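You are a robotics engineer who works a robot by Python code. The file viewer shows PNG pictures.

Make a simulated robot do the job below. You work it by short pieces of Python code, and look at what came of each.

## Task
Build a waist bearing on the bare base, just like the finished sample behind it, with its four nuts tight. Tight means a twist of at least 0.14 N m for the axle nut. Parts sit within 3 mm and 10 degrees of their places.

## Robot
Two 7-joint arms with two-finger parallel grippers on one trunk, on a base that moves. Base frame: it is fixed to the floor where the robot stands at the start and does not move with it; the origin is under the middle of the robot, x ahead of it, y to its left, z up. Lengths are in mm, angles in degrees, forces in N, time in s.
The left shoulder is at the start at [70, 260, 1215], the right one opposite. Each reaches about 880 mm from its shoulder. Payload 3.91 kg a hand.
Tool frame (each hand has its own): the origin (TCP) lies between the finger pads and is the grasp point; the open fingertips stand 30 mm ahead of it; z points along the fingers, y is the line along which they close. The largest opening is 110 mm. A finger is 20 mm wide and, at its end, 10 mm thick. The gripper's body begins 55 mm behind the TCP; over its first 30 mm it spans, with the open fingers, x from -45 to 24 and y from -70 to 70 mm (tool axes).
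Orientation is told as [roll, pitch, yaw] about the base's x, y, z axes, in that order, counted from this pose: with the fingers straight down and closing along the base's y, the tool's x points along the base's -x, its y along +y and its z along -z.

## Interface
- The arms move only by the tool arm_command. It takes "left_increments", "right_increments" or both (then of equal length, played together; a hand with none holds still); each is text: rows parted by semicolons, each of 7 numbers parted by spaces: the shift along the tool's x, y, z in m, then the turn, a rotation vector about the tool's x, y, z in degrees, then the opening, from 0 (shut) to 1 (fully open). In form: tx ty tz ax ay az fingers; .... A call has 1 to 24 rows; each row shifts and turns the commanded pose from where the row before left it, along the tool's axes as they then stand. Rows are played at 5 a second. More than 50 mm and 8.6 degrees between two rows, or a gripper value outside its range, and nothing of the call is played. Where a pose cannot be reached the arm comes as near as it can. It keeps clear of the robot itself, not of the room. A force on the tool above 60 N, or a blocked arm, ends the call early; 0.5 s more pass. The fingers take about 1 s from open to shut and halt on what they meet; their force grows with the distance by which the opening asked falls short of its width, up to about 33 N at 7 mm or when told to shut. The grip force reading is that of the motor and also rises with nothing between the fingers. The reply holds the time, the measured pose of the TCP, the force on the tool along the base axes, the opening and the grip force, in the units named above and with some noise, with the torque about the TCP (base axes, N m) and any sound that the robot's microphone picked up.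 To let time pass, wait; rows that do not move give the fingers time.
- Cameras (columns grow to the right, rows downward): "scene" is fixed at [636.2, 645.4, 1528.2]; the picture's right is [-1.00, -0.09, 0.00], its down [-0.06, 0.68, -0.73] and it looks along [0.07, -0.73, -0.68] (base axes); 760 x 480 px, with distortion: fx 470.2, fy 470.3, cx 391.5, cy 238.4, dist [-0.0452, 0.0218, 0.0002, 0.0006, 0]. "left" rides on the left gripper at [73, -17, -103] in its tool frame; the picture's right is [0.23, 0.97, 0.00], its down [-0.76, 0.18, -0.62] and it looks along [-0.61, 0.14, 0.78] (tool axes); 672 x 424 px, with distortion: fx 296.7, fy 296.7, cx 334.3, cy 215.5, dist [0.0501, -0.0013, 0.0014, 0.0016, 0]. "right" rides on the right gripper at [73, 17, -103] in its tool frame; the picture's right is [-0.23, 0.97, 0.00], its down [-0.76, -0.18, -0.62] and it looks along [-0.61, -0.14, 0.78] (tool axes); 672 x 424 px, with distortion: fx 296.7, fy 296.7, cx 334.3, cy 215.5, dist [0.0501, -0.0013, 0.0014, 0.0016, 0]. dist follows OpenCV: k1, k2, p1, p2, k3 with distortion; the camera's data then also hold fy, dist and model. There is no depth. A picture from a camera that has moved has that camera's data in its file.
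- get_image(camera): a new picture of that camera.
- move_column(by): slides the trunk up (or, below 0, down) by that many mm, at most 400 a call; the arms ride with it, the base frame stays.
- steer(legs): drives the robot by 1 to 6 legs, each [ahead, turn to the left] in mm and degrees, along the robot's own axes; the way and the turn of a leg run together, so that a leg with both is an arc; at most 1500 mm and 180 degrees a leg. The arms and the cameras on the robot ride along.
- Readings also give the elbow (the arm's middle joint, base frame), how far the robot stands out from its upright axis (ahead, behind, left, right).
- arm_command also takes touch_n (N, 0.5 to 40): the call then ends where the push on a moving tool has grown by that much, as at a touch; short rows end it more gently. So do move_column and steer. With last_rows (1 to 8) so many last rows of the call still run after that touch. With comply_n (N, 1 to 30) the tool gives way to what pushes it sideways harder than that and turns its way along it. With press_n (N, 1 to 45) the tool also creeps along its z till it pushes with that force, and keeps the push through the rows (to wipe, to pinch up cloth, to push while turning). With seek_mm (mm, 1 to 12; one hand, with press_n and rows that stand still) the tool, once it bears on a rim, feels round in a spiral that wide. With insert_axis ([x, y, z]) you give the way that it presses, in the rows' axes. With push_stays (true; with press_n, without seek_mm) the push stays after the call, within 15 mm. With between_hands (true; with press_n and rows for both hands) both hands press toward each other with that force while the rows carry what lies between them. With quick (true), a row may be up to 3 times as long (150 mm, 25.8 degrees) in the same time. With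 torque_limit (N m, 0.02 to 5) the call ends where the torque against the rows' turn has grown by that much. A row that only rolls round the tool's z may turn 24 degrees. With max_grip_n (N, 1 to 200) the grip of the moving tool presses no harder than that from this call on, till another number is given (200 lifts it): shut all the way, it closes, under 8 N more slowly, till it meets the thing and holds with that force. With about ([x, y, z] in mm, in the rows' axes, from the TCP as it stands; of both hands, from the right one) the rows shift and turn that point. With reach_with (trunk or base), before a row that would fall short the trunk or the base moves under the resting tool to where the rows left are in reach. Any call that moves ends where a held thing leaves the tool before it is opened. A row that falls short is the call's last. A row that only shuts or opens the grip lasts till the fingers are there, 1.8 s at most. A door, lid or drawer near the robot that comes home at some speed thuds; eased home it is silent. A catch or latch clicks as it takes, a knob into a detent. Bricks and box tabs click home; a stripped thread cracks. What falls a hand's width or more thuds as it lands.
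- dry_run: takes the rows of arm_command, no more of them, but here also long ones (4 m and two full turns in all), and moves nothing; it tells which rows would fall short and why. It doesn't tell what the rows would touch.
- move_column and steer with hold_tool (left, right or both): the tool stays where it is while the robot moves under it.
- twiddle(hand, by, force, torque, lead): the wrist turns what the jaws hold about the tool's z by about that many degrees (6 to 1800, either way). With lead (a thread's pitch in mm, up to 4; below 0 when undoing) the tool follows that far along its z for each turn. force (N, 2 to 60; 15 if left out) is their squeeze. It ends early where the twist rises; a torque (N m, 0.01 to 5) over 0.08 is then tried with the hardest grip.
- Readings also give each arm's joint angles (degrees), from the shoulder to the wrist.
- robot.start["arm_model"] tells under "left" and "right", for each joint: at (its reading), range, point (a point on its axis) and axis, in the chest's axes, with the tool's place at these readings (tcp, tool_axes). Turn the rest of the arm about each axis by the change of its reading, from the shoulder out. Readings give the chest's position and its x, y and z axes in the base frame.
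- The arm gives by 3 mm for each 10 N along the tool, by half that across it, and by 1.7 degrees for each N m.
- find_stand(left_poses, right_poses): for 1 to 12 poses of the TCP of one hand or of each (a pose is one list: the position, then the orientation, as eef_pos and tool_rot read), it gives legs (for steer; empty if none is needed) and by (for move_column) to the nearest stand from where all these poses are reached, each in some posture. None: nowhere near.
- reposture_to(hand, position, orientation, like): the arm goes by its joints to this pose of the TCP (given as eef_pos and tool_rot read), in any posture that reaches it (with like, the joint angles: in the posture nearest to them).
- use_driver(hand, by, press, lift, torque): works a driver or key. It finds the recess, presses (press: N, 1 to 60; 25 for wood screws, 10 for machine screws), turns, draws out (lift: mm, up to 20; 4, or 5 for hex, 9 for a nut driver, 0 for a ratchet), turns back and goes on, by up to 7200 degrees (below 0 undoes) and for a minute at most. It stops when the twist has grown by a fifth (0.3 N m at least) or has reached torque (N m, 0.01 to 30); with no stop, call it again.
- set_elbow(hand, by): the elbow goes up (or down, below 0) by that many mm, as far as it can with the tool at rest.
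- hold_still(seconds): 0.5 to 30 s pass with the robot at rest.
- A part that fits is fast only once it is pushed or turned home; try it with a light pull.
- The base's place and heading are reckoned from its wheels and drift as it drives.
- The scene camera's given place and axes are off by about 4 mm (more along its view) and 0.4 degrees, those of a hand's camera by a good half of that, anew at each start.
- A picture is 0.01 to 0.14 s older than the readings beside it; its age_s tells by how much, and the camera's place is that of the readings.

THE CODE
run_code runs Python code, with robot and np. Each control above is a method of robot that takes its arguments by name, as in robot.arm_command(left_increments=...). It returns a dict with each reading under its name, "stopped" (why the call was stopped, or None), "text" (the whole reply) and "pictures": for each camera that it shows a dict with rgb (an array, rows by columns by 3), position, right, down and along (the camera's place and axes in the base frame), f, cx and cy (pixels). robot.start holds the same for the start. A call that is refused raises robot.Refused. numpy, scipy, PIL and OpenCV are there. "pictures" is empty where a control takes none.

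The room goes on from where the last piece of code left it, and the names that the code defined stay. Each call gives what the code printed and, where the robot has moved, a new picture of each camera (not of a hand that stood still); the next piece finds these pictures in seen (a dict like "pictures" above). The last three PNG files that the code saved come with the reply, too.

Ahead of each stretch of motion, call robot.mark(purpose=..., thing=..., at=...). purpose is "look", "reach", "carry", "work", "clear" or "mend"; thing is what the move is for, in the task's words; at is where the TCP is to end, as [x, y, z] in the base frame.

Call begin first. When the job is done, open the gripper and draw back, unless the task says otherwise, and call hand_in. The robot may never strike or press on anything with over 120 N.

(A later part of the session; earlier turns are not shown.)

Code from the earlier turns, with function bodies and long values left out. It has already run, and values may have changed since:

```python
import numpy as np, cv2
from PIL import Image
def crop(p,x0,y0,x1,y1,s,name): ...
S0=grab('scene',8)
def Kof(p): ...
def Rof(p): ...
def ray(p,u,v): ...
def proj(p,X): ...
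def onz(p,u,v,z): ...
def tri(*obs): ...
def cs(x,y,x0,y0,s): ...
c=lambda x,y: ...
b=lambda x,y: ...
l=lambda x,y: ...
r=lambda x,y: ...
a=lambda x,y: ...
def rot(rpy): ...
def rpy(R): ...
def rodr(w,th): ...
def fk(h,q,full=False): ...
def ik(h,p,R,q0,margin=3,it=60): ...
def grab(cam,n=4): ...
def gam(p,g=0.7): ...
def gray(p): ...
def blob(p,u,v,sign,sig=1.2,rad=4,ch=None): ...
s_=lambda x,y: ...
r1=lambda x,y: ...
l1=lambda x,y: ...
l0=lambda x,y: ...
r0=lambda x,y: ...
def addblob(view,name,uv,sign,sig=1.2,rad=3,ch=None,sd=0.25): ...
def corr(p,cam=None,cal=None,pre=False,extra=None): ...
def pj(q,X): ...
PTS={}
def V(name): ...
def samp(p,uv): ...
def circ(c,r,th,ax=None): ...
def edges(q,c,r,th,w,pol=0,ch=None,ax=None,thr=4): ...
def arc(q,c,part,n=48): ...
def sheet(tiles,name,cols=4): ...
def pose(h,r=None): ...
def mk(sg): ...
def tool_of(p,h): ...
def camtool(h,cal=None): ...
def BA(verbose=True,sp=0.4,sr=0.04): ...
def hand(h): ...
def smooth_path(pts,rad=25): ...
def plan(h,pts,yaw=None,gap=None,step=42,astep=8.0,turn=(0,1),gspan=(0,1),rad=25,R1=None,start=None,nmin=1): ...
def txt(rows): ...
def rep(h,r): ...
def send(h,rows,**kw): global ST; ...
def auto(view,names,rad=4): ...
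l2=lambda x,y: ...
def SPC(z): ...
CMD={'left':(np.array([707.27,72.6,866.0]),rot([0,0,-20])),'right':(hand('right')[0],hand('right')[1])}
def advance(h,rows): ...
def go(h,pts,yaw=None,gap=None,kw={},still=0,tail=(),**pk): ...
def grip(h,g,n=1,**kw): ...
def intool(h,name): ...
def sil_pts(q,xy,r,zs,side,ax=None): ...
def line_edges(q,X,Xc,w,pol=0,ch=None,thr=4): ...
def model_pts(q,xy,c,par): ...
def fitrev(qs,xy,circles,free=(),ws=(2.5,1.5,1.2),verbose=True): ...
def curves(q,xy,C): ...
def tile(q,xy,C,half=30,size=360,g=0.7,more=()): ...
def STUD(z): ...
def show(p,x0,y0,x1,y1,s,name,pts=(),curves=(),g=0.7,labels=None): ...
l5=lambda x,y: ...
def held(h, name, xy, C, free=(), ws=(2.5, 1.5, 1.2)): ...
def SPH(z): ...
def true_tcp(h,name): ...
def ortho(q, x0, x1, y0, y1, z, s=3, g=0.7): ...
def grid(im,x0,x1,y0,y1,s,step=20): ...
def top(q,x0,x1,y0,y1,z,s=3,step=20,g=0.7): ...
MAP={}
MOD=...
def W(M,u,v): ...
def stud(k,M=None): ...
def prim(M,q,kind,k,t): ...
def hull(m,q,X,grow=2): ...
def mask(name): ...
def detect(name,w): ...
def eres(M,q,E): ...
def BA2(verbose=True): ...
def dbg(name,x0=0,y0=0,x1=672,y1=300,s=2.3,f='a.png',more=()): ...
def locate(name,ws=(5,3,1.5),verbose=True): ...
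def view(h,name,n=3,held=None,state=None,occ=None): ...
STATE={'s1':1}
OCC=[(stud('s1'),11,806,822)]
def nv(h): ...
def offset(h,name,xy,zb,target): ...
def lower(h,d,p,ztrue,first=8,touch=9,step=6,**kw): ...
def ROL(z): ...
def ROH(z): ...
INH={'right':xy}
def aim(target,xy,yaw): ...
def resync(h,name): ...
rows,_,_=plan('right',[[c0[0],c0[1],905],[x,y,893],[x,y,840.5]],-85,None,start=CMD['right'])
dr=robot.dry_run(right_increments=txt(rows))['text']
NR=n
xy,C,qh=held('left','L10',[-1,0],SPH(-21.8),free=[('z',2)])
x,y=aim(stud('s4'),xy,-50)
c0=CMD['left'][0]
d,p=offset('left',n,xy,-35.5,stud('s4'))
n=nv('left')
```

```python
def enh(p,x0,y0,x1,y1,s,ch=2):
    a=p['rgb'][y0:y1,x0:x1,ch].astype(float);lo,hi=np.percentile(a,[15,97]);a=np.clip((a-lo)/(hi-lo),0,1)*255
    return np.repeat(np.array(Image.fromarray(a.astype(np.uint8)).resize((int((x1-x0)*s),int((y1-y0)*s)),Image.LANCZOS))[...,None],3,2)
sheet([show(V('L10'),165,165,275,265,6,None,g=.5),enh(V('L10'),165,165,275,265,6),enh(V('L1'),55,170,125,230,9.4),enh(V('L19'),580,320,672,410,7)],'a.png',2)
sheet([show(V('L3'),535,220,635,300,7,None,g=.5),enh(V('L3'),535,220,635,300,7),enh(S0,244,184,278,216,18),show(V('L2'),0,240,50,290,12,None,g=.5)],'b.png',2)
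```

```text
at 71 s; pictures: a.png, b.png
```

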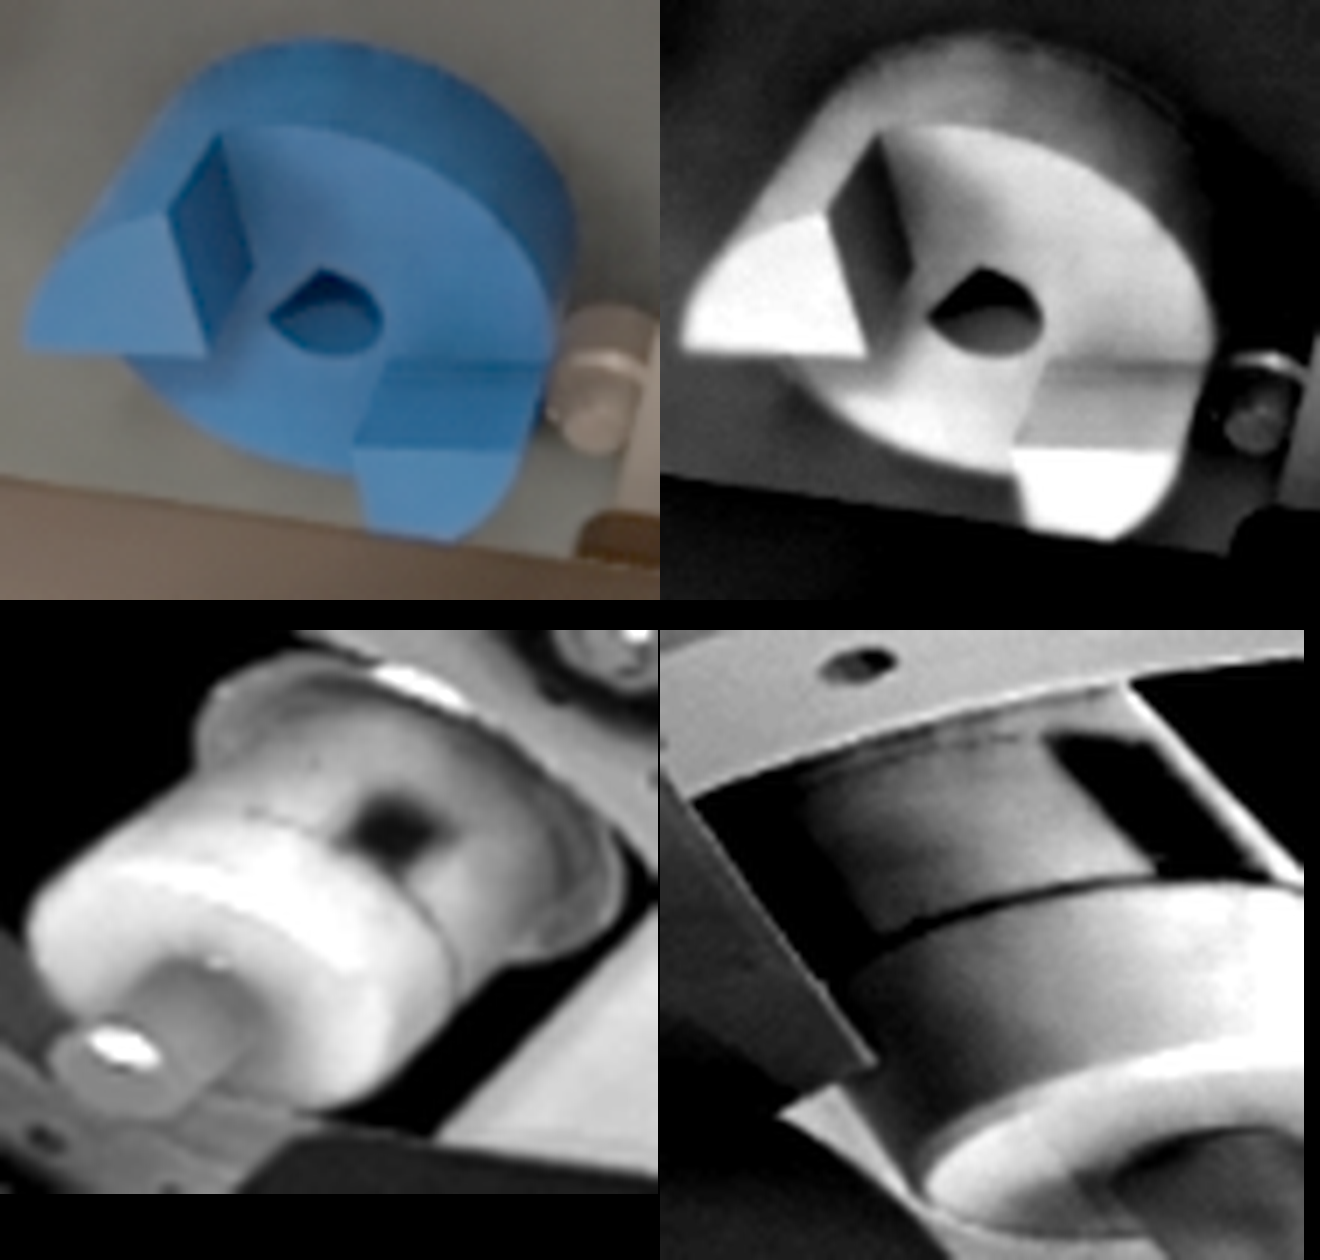

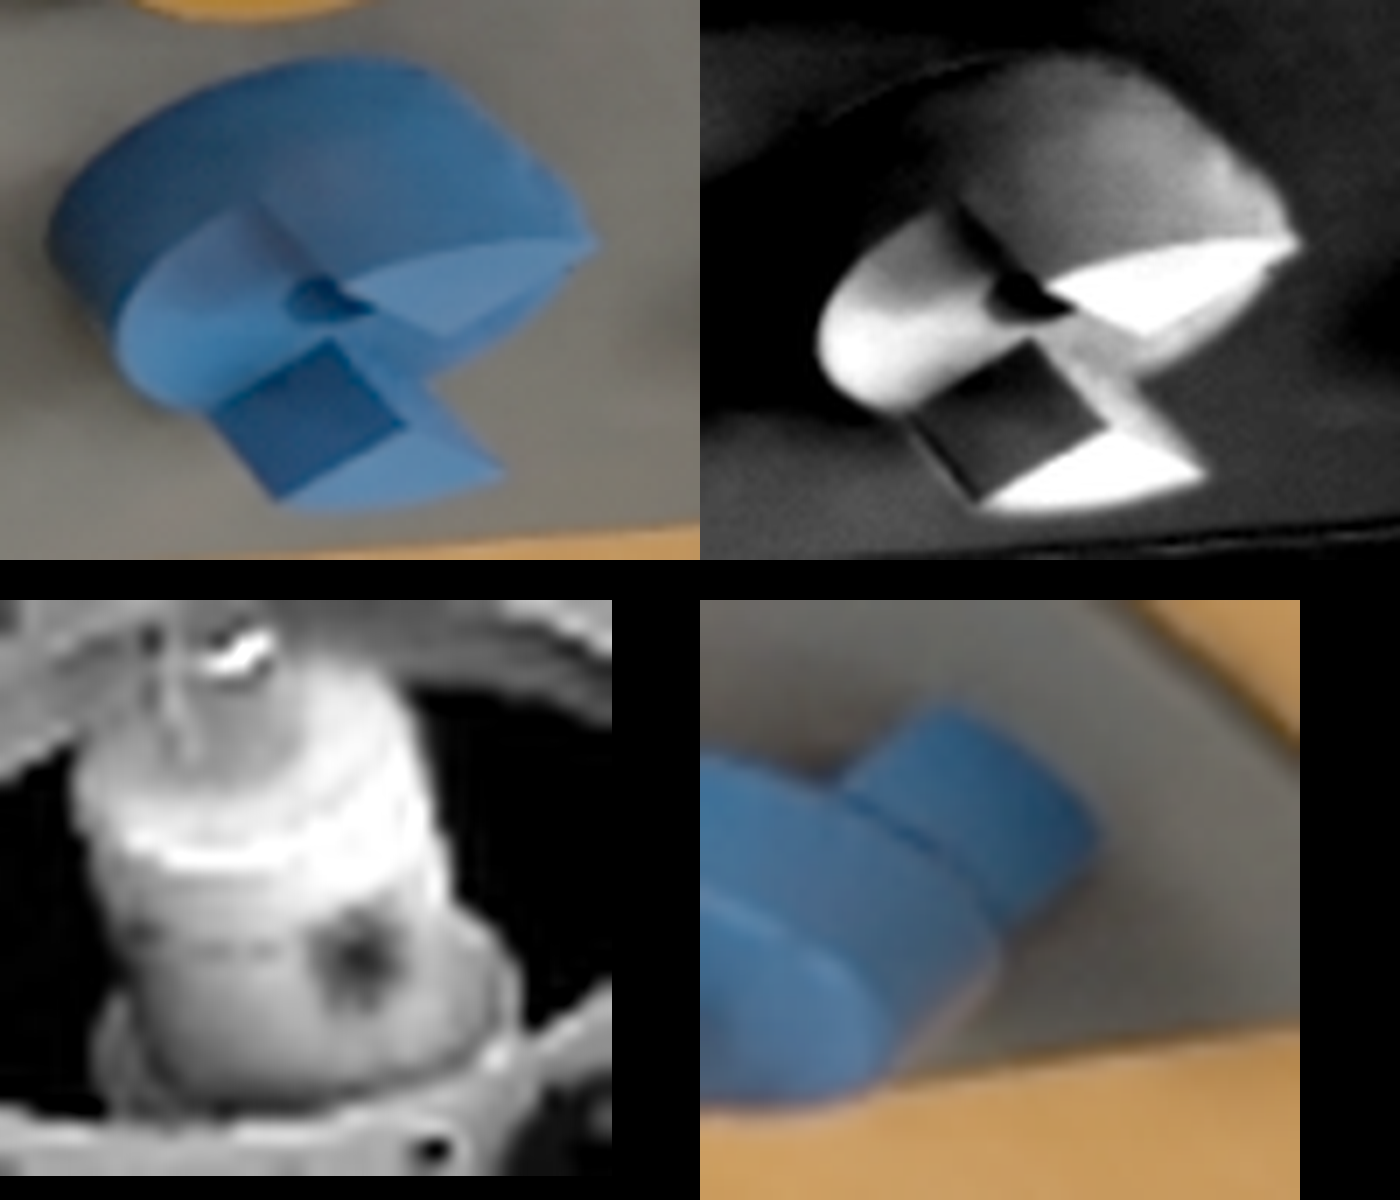

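```python
def stretch(im,lo=2,hi=99.5):
    a=im.astype(float).mean(2);l,h_=np.percentile(a,[lo,hi]);return np.repeat((np.clip((a-l)/(h_-l),0,1)*255).astype(np.uint8)[...,None],3,2)
T=[];T2=[]
cx,cy=MOD['cx'],MOD['cy']
for v in ('L2','L5','L8','L9','R13','R14','R16','R17'):
    q=V(v);u,w=pj(q,[cx,cy,820])[0];hf=int(13*q['f']/np.linalg.norm(q['position']-[cx,cy,820])*1.4)
    T.append(stretch(show(q,u-hf,max(0,w-hf),u+hf,max(0,w-hf)+2*hf,400/(2*hf),None)))
    T2.append(grid(stretch(ortho(q,cx-12,cx+12,cy-12,cy+12,823,16)),cx-12,cx+12,cy-12,cy+12,16,4))
sheet(T,'a.png');sheet(T2,'b.png')
sheet([top(V(v),785,840,215,270,z,10,10,g=.5) for v,z in (('L10',818),('L10',829),('L1',818),('L2',818),('L3',818),('L3',829))],'c.png',3)
```

```text
at 71 s; pictures: a.png, b.png, c.png
```

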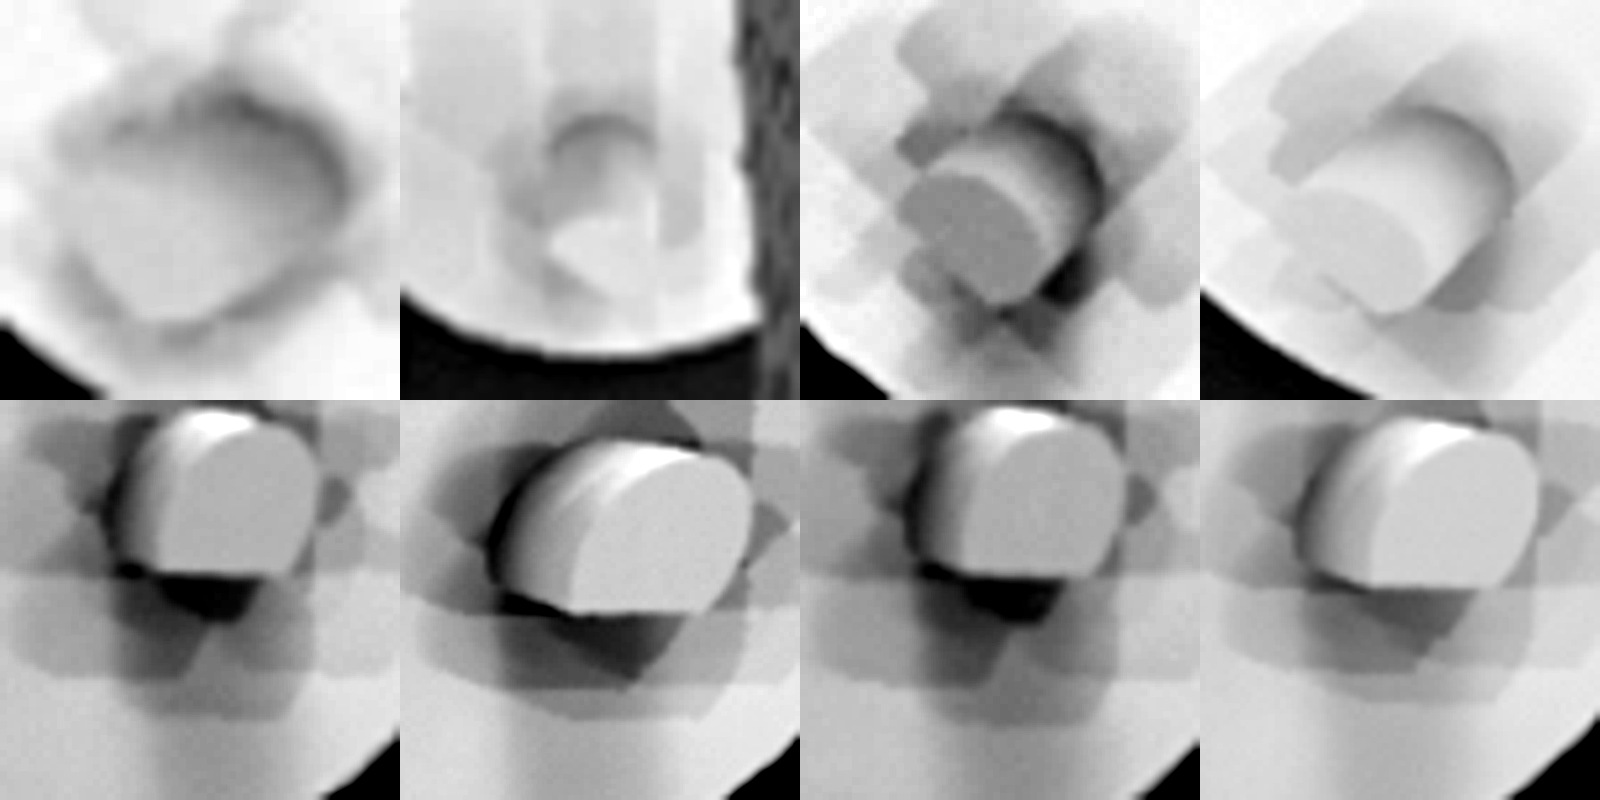

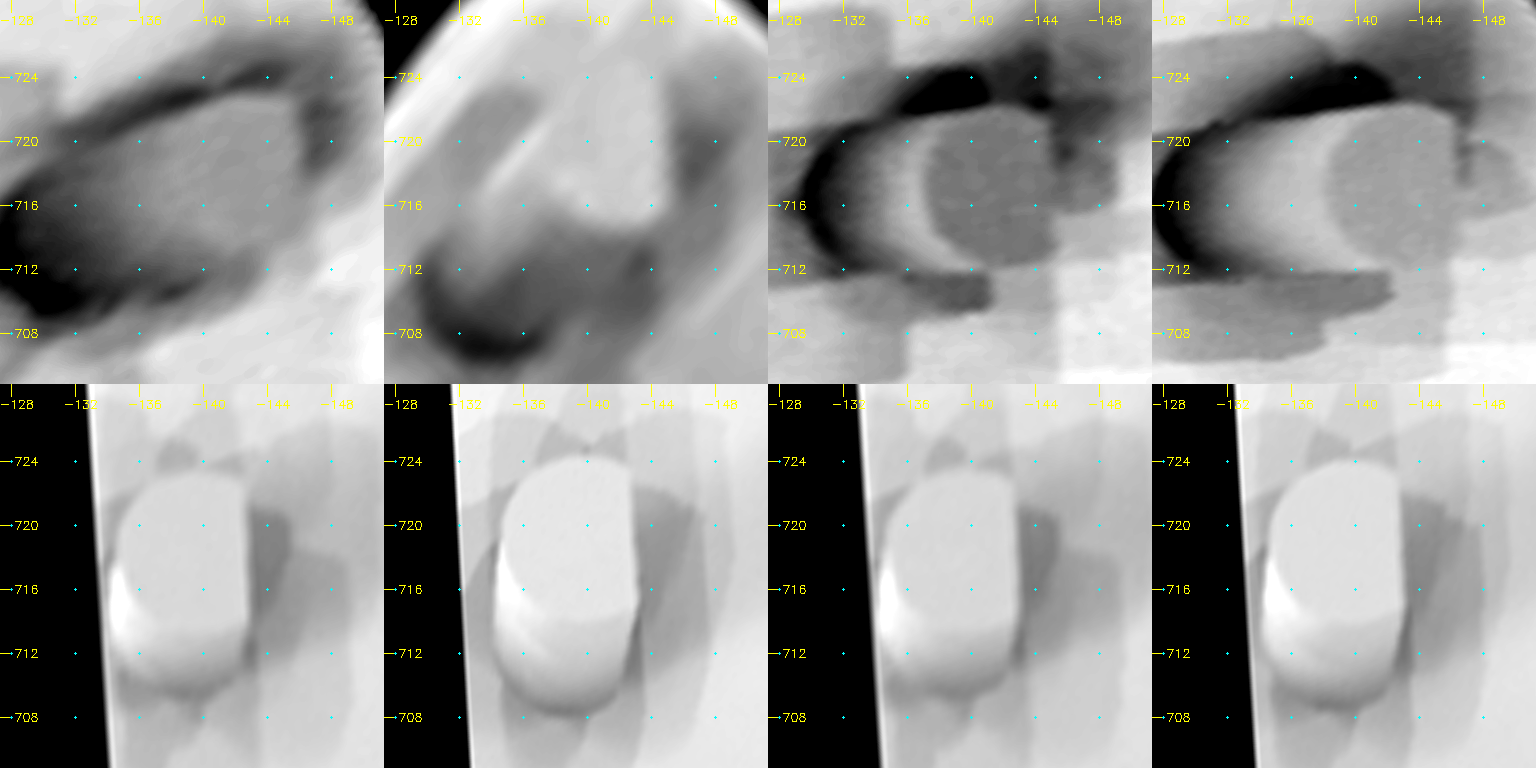

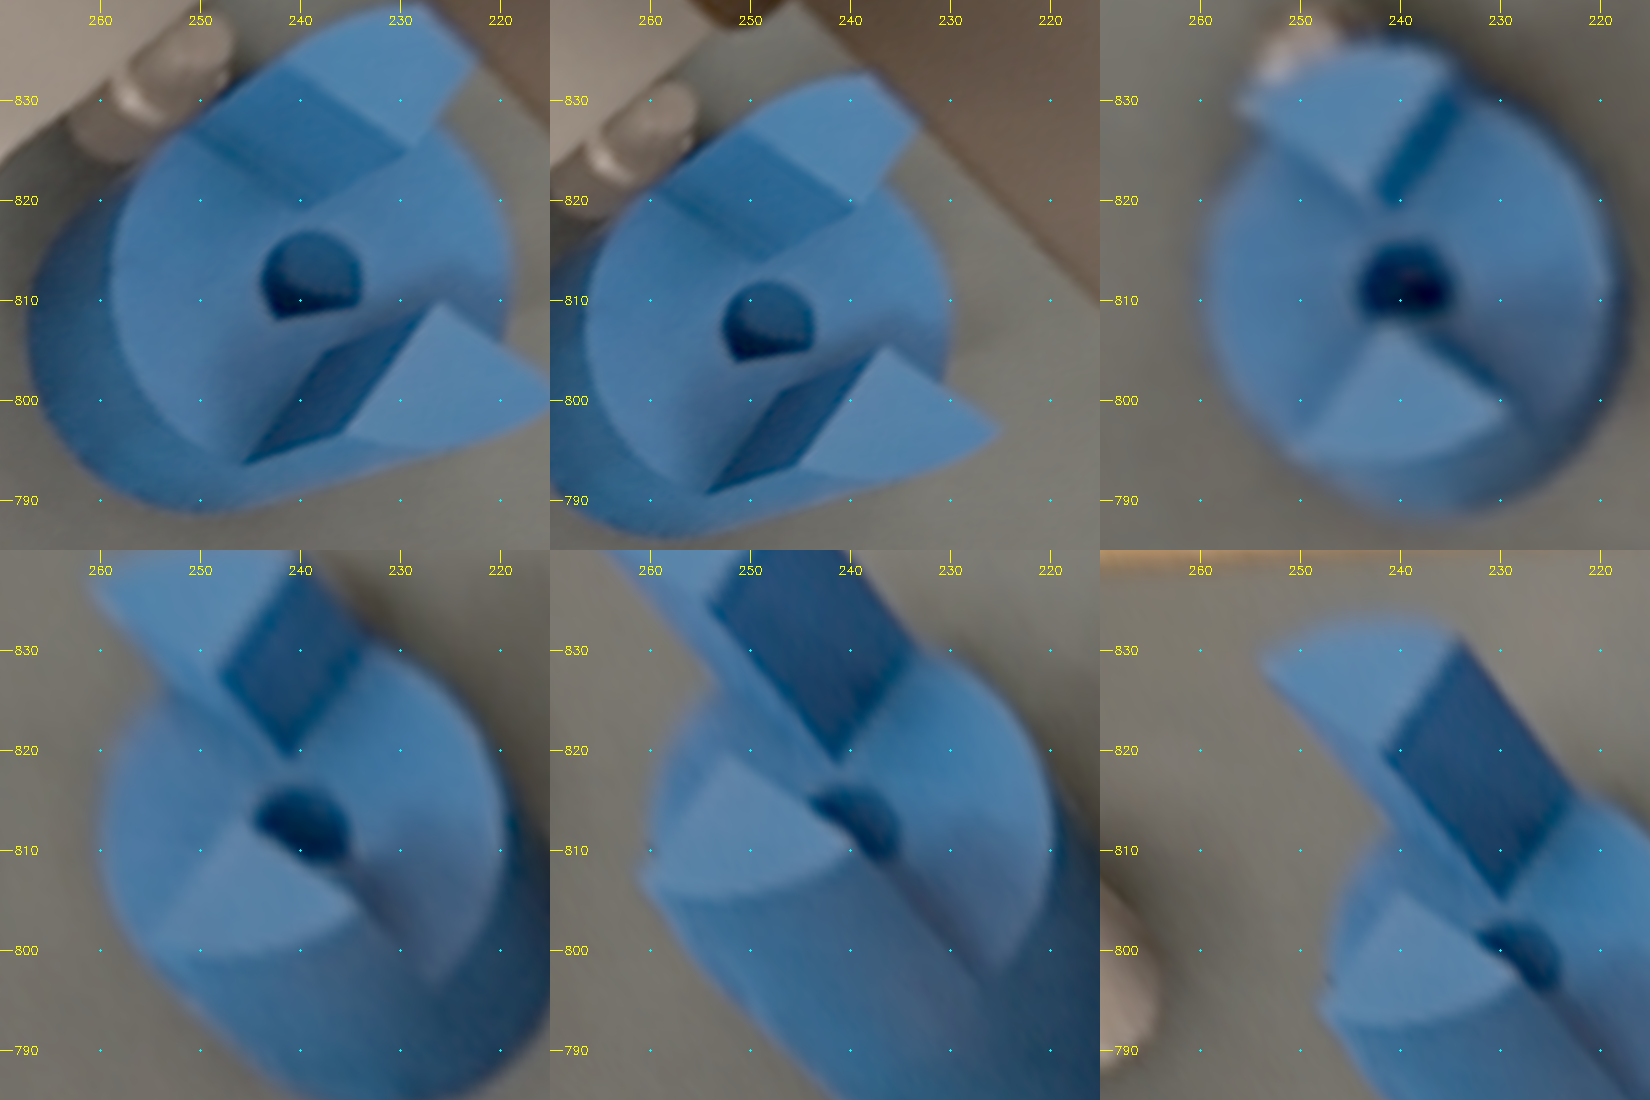

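```python
resync('left',n)
x,y=MAP['rl1'];c0=CMD['left'][0]
robot.mark(purpose='clear',thing='third spacer',at=[783,-198,895])
grip('left',38)
robot.mark(purpose='reach',thing='third roller',at=[x,y,840.5])
go('left',[[c0[0],c0[1],908],[x,y,900],[x,y,840.5]],yaw=-55,turn=(0.15,0.85),rad=25,still=1,tail=[0])
n=nv('left');view('left',n,held=(20,19,37));NL=n
xy,C,qh=held('left',n,[0,0],ROH(-19),ws=(4,2.5,1.5));INH['left']=xy;T=[tile(qh,xy,C,50,600)]
def ROH2(z): return [dict(z=z-0.7,r=12.85,part=[(140,220)],pol=-1,ch=[1,0,-1],n=70),dict(z=z-14.8,r=20,part=[(-40,40)],pol=-1,ch=[1,0,-1],n=90)]
for h,v in (('right','R15'),('right',NR),('left',NL)):
    xy,C,qh=held(h,v,[0,0],ROH2(-19.3),free=[('dz',0)],ws=(4,2.5,1.5))
    xy,C,qh=held(h,v,[0,0],ROH2(-19.3),ws=(4,2.5,1.5));T.append(tile(qh,xy,C,50,600))
sheet(T,'b.png',2)
x,y=aim(stud('s4'),[-0.7,-0.2],-80);c0=CMD['right'][0]
robot.mark(purpose='carry',thing='second roller onto the far right axle',at=[x,y,860])
go('right',[[c0[0],c0[1],905],[810,-400,912],[x,y-14,912],[x,y,902]],yaw=-80,turn=(0.15,1),still=1,rad=35)
n=nv('right');view('right',n,held=(20,19,38));locate(n);dbg(n)
```

```text
left t 71.5 cam-tcp [ 783.91 -199.09  842.8 ] [  0.35  -0.15 -50.31] | read [784.1, -199.5, 842.3] F [0.1, -0.8, -0.2] T [-0.02, -0.02, -0.02] gap 37.6 grip 0.0 q [88, -23, -121, 48, -66, 18, 114] stopped: None
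    ["left joints allow a turn about the tool's z of: [290.0, -80.0]"]
left t 75.2 cam-tcp [829.68  93.17 839.86] [  0.17  -0.24 -55.42] | read [830.8, 94.0, 841.4] F [0.7, -0.5, 0.6] T [0.01, 0.0, 0.01] gap 24.7 grip 33.2 q [92, 18, -121, 76, -61, 9, 95] stopped: None
    ["left joints allow a turn about the tool's z of: [280.0, -90.0]"]
xy -0.25 -0.10 [z -19.4 r 6.50] [z -19.7 r 12.85] [z -33.8 r 20.00] med 0.37 n 74
xy 1.22 -0.34 [z -20.4 r 12.85] [z -34.5 r 20.00] med 0.11 n 56
xy 1.01 -0.34 [z -20.0 r 12.85] [z -34.1 r 20.00] med 0.12 n 55
xy -1.14 -0.16 [z -19.4 r 12.85] [z -33.5 r 20.00] med 0.08 n 56
xy -0.87 -0.23 [z -20.0 r 12.85] [z -34.1 r 20.00] med 0.14 n 55
xy -1.04 0.06 [z -18.2 r 12.85] [z -32.3 r 20.00] med 0.13 n 56
xy -0.29 0.22 [z -20.0 r 12.85] [z -34.1 r 20.00] med 0.15 n 53
right t 78.4 cam-tcp [ 782.   -198.47  900.63] [ -0.    -0.1  -79.82] | read [783.1, -199.3, 900.7] F [0.2, 0.9, 0.1] T [0.05, 0.02, 0.01] gap 24.9 grip 33.0 q [96, 9, -111, 86, -70, 7, -113] stopped: None
    ["right joints allow a turn about the tool's z of: [290.0, -70.0]"]
R22 n 70 med 0.16 extra [ 1.3   0.39  0.12 -0.01 -0.24  0.01] sd [0.59 0.38 0.39] tcp [ 783.75 -198.09  900.73] [  0.24  -0.15 -79.81]
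at 78 s; pictures: scene, right, left, b.png, a.png
```

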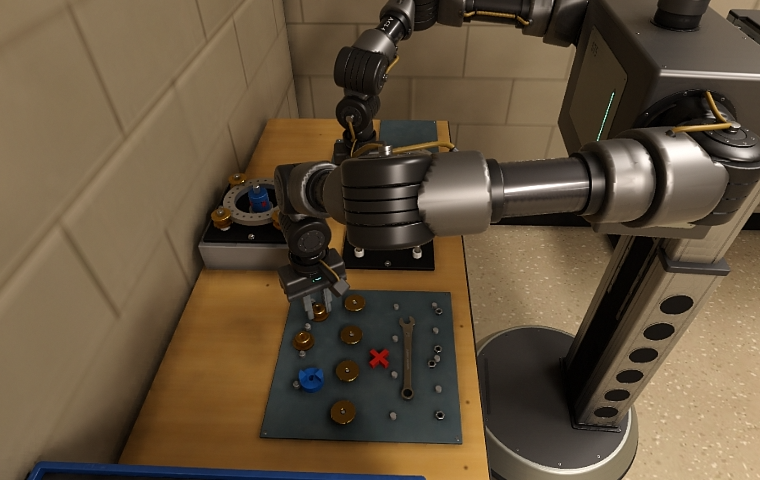

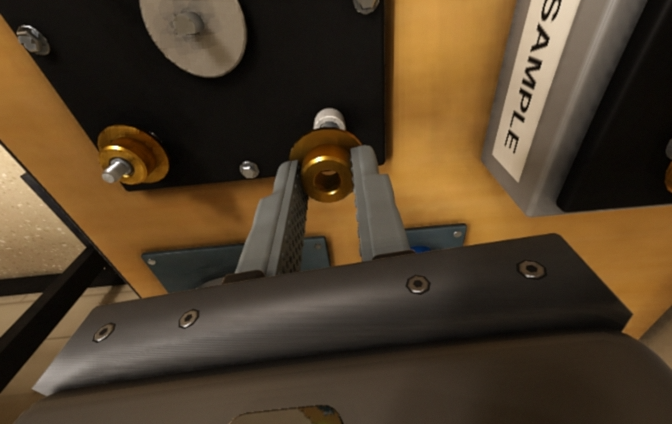

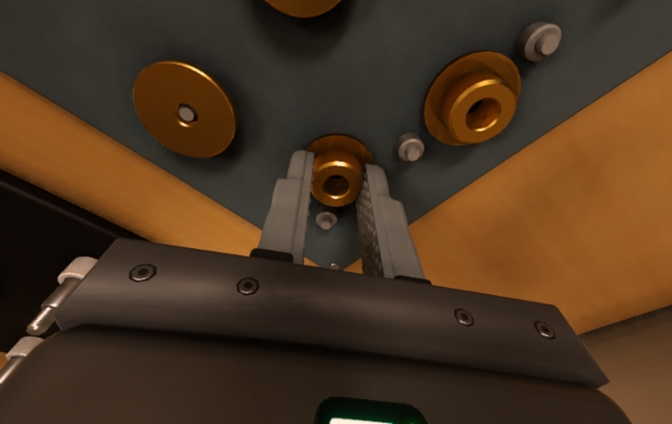

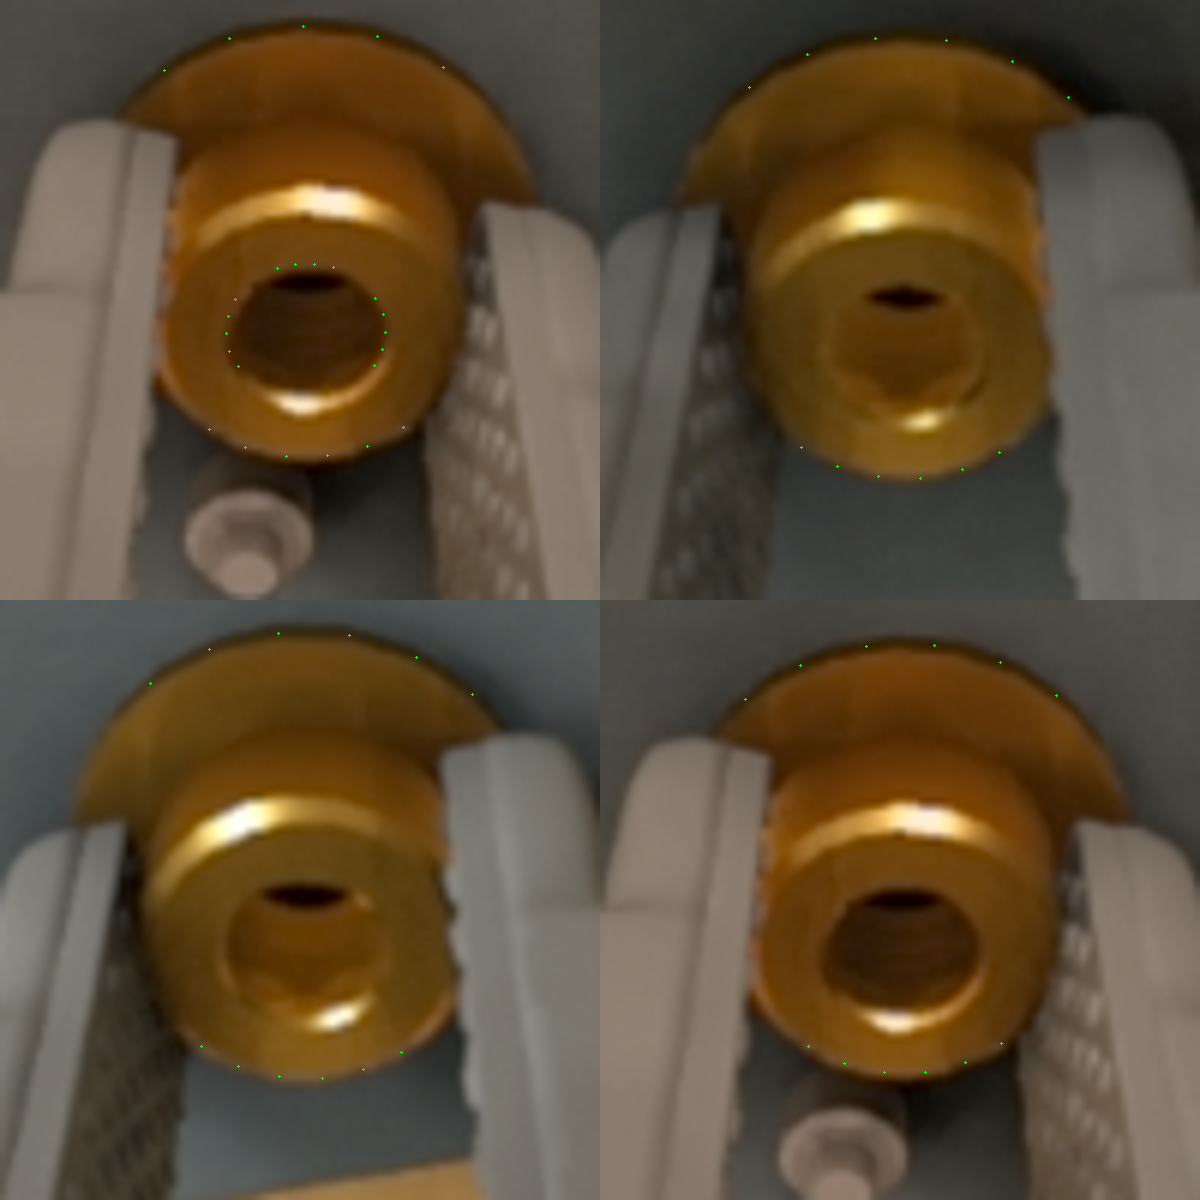

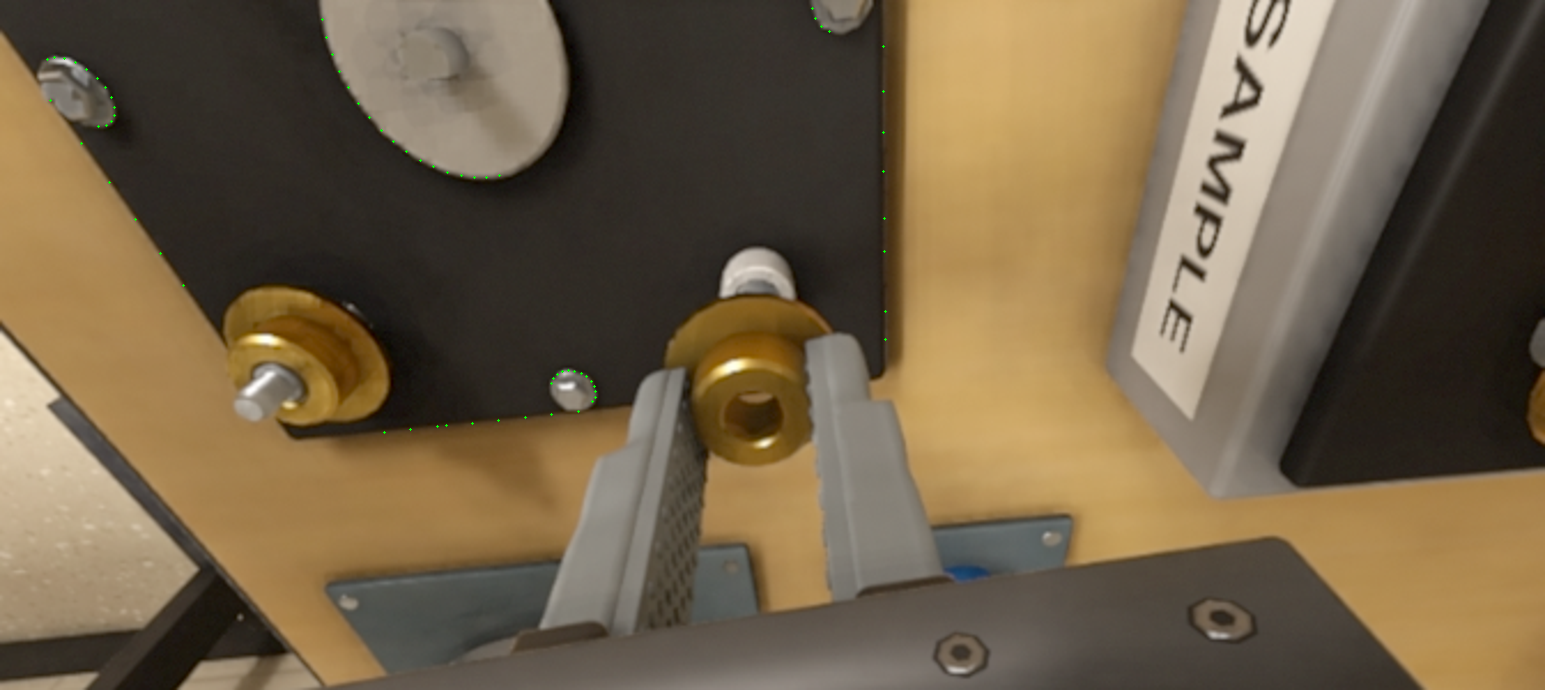

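```python
d,p=offset('right',n,[-1.1,-0.2],-36.8,stud('s4'))
lower('right',d,p,855,step=8)
n=nv('right');STATE['s4']=2;OCC.append((stud('s4'),21,820,841));view('right',n,held=(20,19,38));p,R=locate(n)
show(V(n),250,110,410,250,6,'a.png',g=0.6)
sheet([top(V(v),825,895,-370,-305,z,8,10,g=.5) for v,z in (('R1',828),('S0',828),('L2',828),('R1',814),('S0',814),('L2',814))],'b.png',3)
```

```text
part bottom at [ 783.52 -197.11  863.93] shift [-0.03 -0.53] true-cmd [-0.06  0.21 -1.27]
right t 80.7 cam-tcp [ 784.43 -198.9   859.61] [  0.39  -0.02 -79.85] | read [784.4, -199.1, 857.0] F [2.6, 1.9, 5.4] T [0.06, 0.02, -0.01] gap 24.9 grip 33.0 q [91, 9, -113, 83, -67, 4, -115] stopped: None
    ["right joints allow a turn about the tool's z of: [290.0, -70.0]"]
R23 n 54 med 0.18 extra [-0.77 -0.36 -1.15  0.03  0.01  0.02] sd [0.31 0.32 0.23] tcp [ 783.67 -199.21  858.42] [  0.39   0.01 -79.83]
at 81 s; pictures: scene, right, a.png, b.png
```

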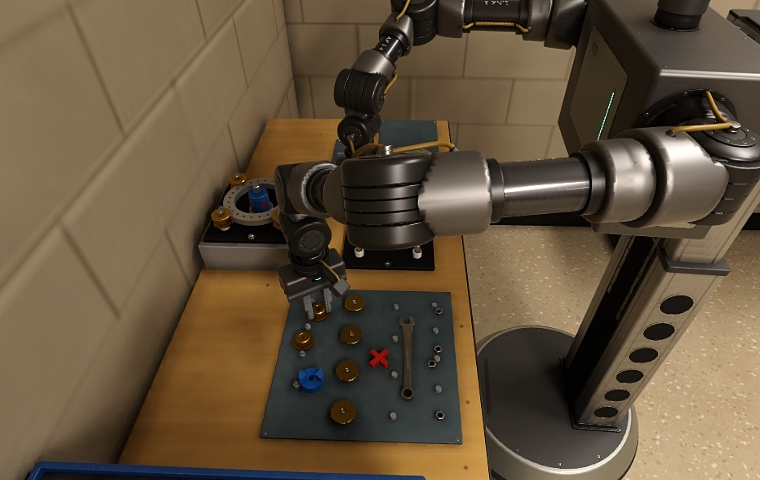

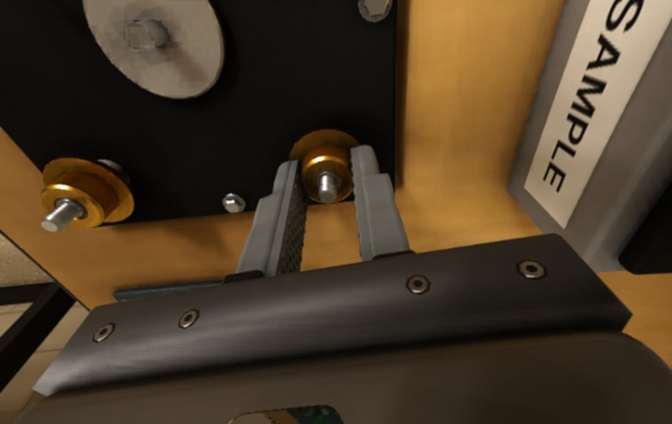

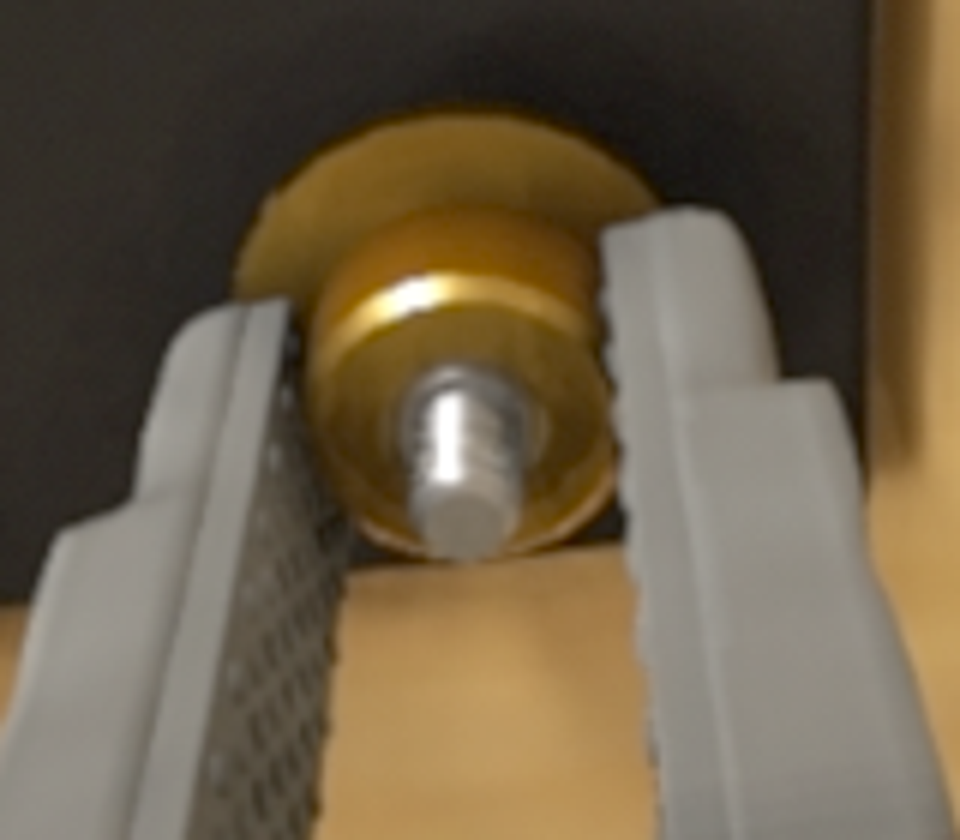

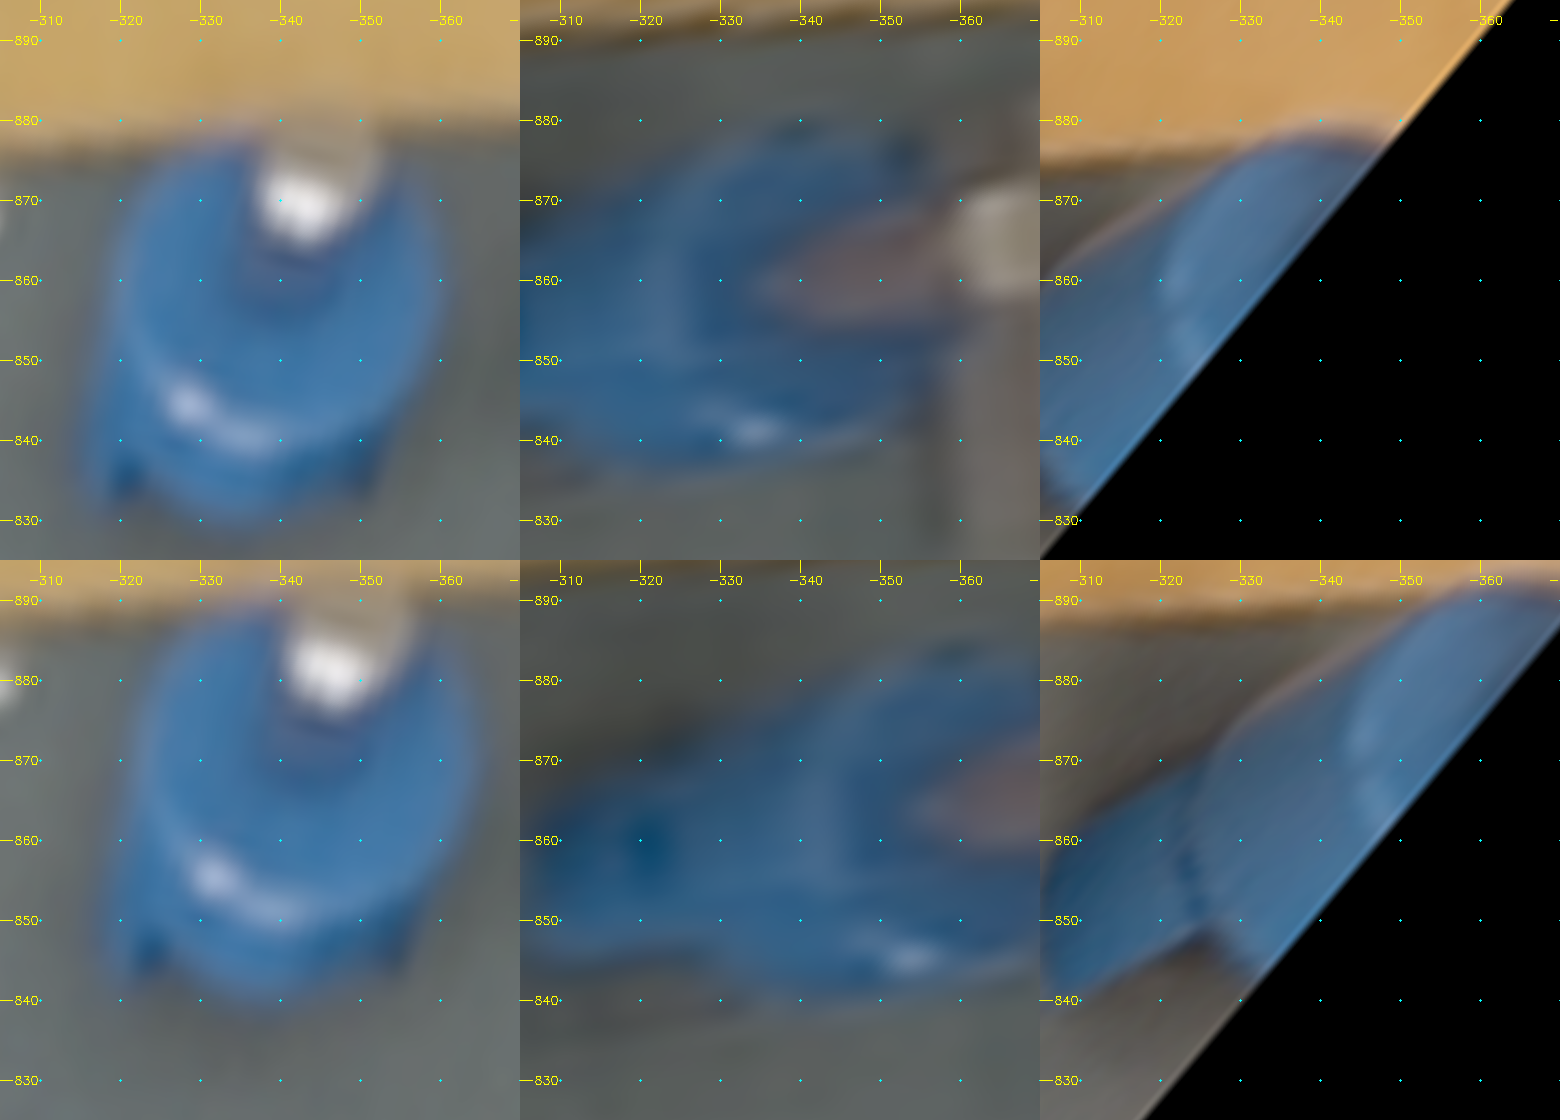

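```python
resync('right',n)
c0=CMD['right'][0];x,y=859,-341
robot.mark(purpose='clear',thing='second roller',at=[783,-199,895])
grip('right',40)
robot.mark(purpose='reach',thing='upper coupling hub',at=[x,y,847])
go('right',[[c0[0],c0[1],905],[x-15,y+8,910],[x,y,895]],yaw=-86,gap=56,gspan=(0.35,1),turn=(0.15,1),rad=25,still=1)
n=nv('right');q=view('right',n);print(n)
show(q,240,70,420,220,6,'a.png',g=0.6)
```

```text
right t 82.1 cam-tcp [ 784.63 -198.94  859.54] [  0.34  -0.03 -79.87] | read [784.7, -199.1, 856.9] F [-0.9, 0.1, -0.5] T [0.06, 0.0, 0.03] gap 40.1 grip 0.1 q [91, 9, -113, 83, -67, 4, -115] stopped: None
    ["right joints allow a turn about the tool's z of: [290.0, -70.0]"]
right t 84.3 cam-tcp [ 857.62 -340.88  893.81] [  0.29   0.01 -85.95] | read [859.1, -342.0, 892.4] F [-0.9, -0.2, -0.4] T [-0.02, 0.02, 0.01] gap 55.7 grip 0.0 q [96, 20, -117, 71, -68, 12, -131] stopped: None
    ["right joints allow a turn about the tool's z of: [310.0, -50.0]"]
R24
at 84 s; pictures: scene, right, a.png
```

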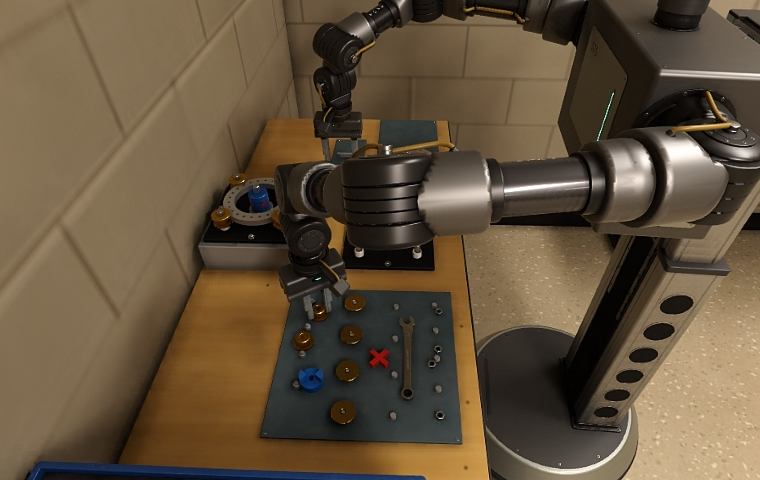

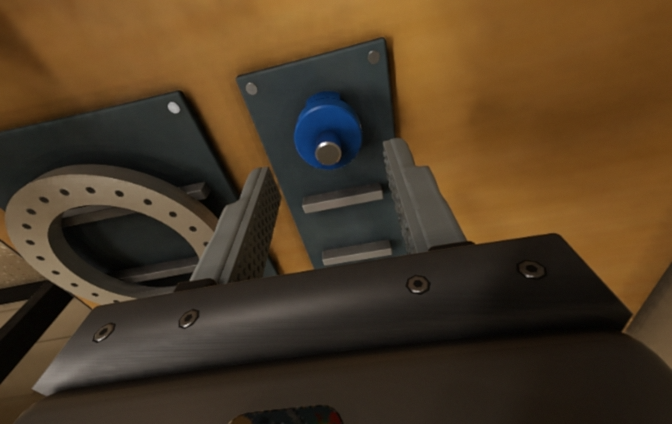

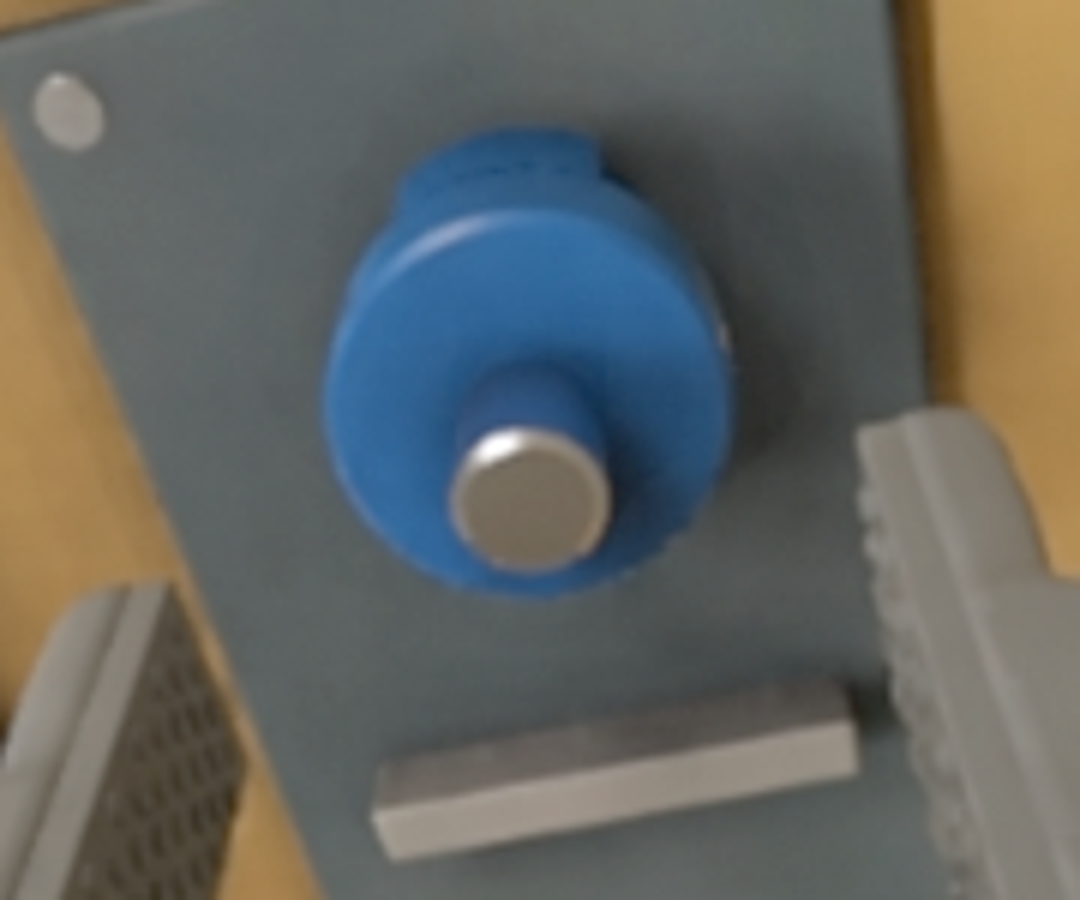

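```python
def unwrap(q,xy,r,a0,a1,z0,z1,sa=8,sz=16,g=0.6):
    A=np.radians(np.arange(a0,a1,1/sa));Z=np.arange(z1,z0,-1/sz);AA,ZZ=np.meshgrid(A,Z)
    uv=pj(q,np.c_[xy[0]+r*np.cos(AA.ravel()),xy[1]+r*np.sin(AA.ravel()),ZZ.ravel()]).astype(np.float32).reshape(AA.shape+(2,))
    im=cv2.remap(gam(q,g),uv[...,0],uv[...,1],cv2.INTER_CUBIC)
    for a in range(int(np.ceil(a0/10)*10),int(a1),10):
        c_=int((a-a0)*sa);cv2.line(im,(c_,im.shape[0]-14),(c_,im.shape[0]),(255,255,0),1);cv2.putText(im,str(a),(c_-12,im.shape[0]-18),0,0.4,(255,255,0),1)
    for z in range(int(np.ceil(z0/2)*2),int(z1),2):
        r_=int((z1-z)*sz);cv2.line(im,(0,r_),(10,r_),(255,255,0),1);cv2.putText(im,str(z),(12,r_+4),0,0.4,(255,255,0),1)
    return im
BL=[-1,0,1]
def UPH(z): return [dict(z=z-0.6,r=19.9,part=[(85,275)],pol=-1,ch=BL,n=60),dict(z=z+17.5,r=7,part=[(90,270)],pol=1,ch=BL),dict(z=z-24,r=20,part=[(-20,20)],pol=-1,ch=BL,n=60)]
q=V('R24');xy,C=fitrev([q],[859,-341],UPH(828),free=[('z',1),('r',1),('z',0),('z',2)],ws=(5,3,1.5))
xy2,C2=fitrev([q,V('R1'),V('S0')],[859,-341],UPH(828)[:1],free=[('z',0),('r',0)],ws=(4,2.5,1.5))
xy,C=fitrev([q],[859,-341],UPH(828),free=[('z',1),('r',1),('z',2)],ws=(5,3,1.5))
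sheet([tile(q,xy,C,50,600),unwrap(q,xy,20,30,160,798,830,7,18)],'a.png',2)
print(onz(q,*cs(5,35,240,70,6),804),PTS['m3a'],pj(q,PTS['m3a']),pj(q,PTS['m3b']),pj(q,PTS['m2b']))
```

```text
xy 857.93 -339.73 [z 828.6 r 19.90] [z 847.1 r 6.79] [z 803.8 r 20.00] med 0.09 n 91
xy 858.02 -339.19 [z 829.8 r 19.79] med 0.16 n 138
xy 857.84 -340.47 [z 827.4 r 19.90] [z 845.5 r 6.94] [z 801.1 r 20.00] med 0.14 n 94
[ 812.2 -303.4  804. ] [ 807.4 -304.5  802.9] [[233.7  78. ]] [[382.6  38.9]] [[178.6  93.1]]
at 84 s; pictures: a.png
```

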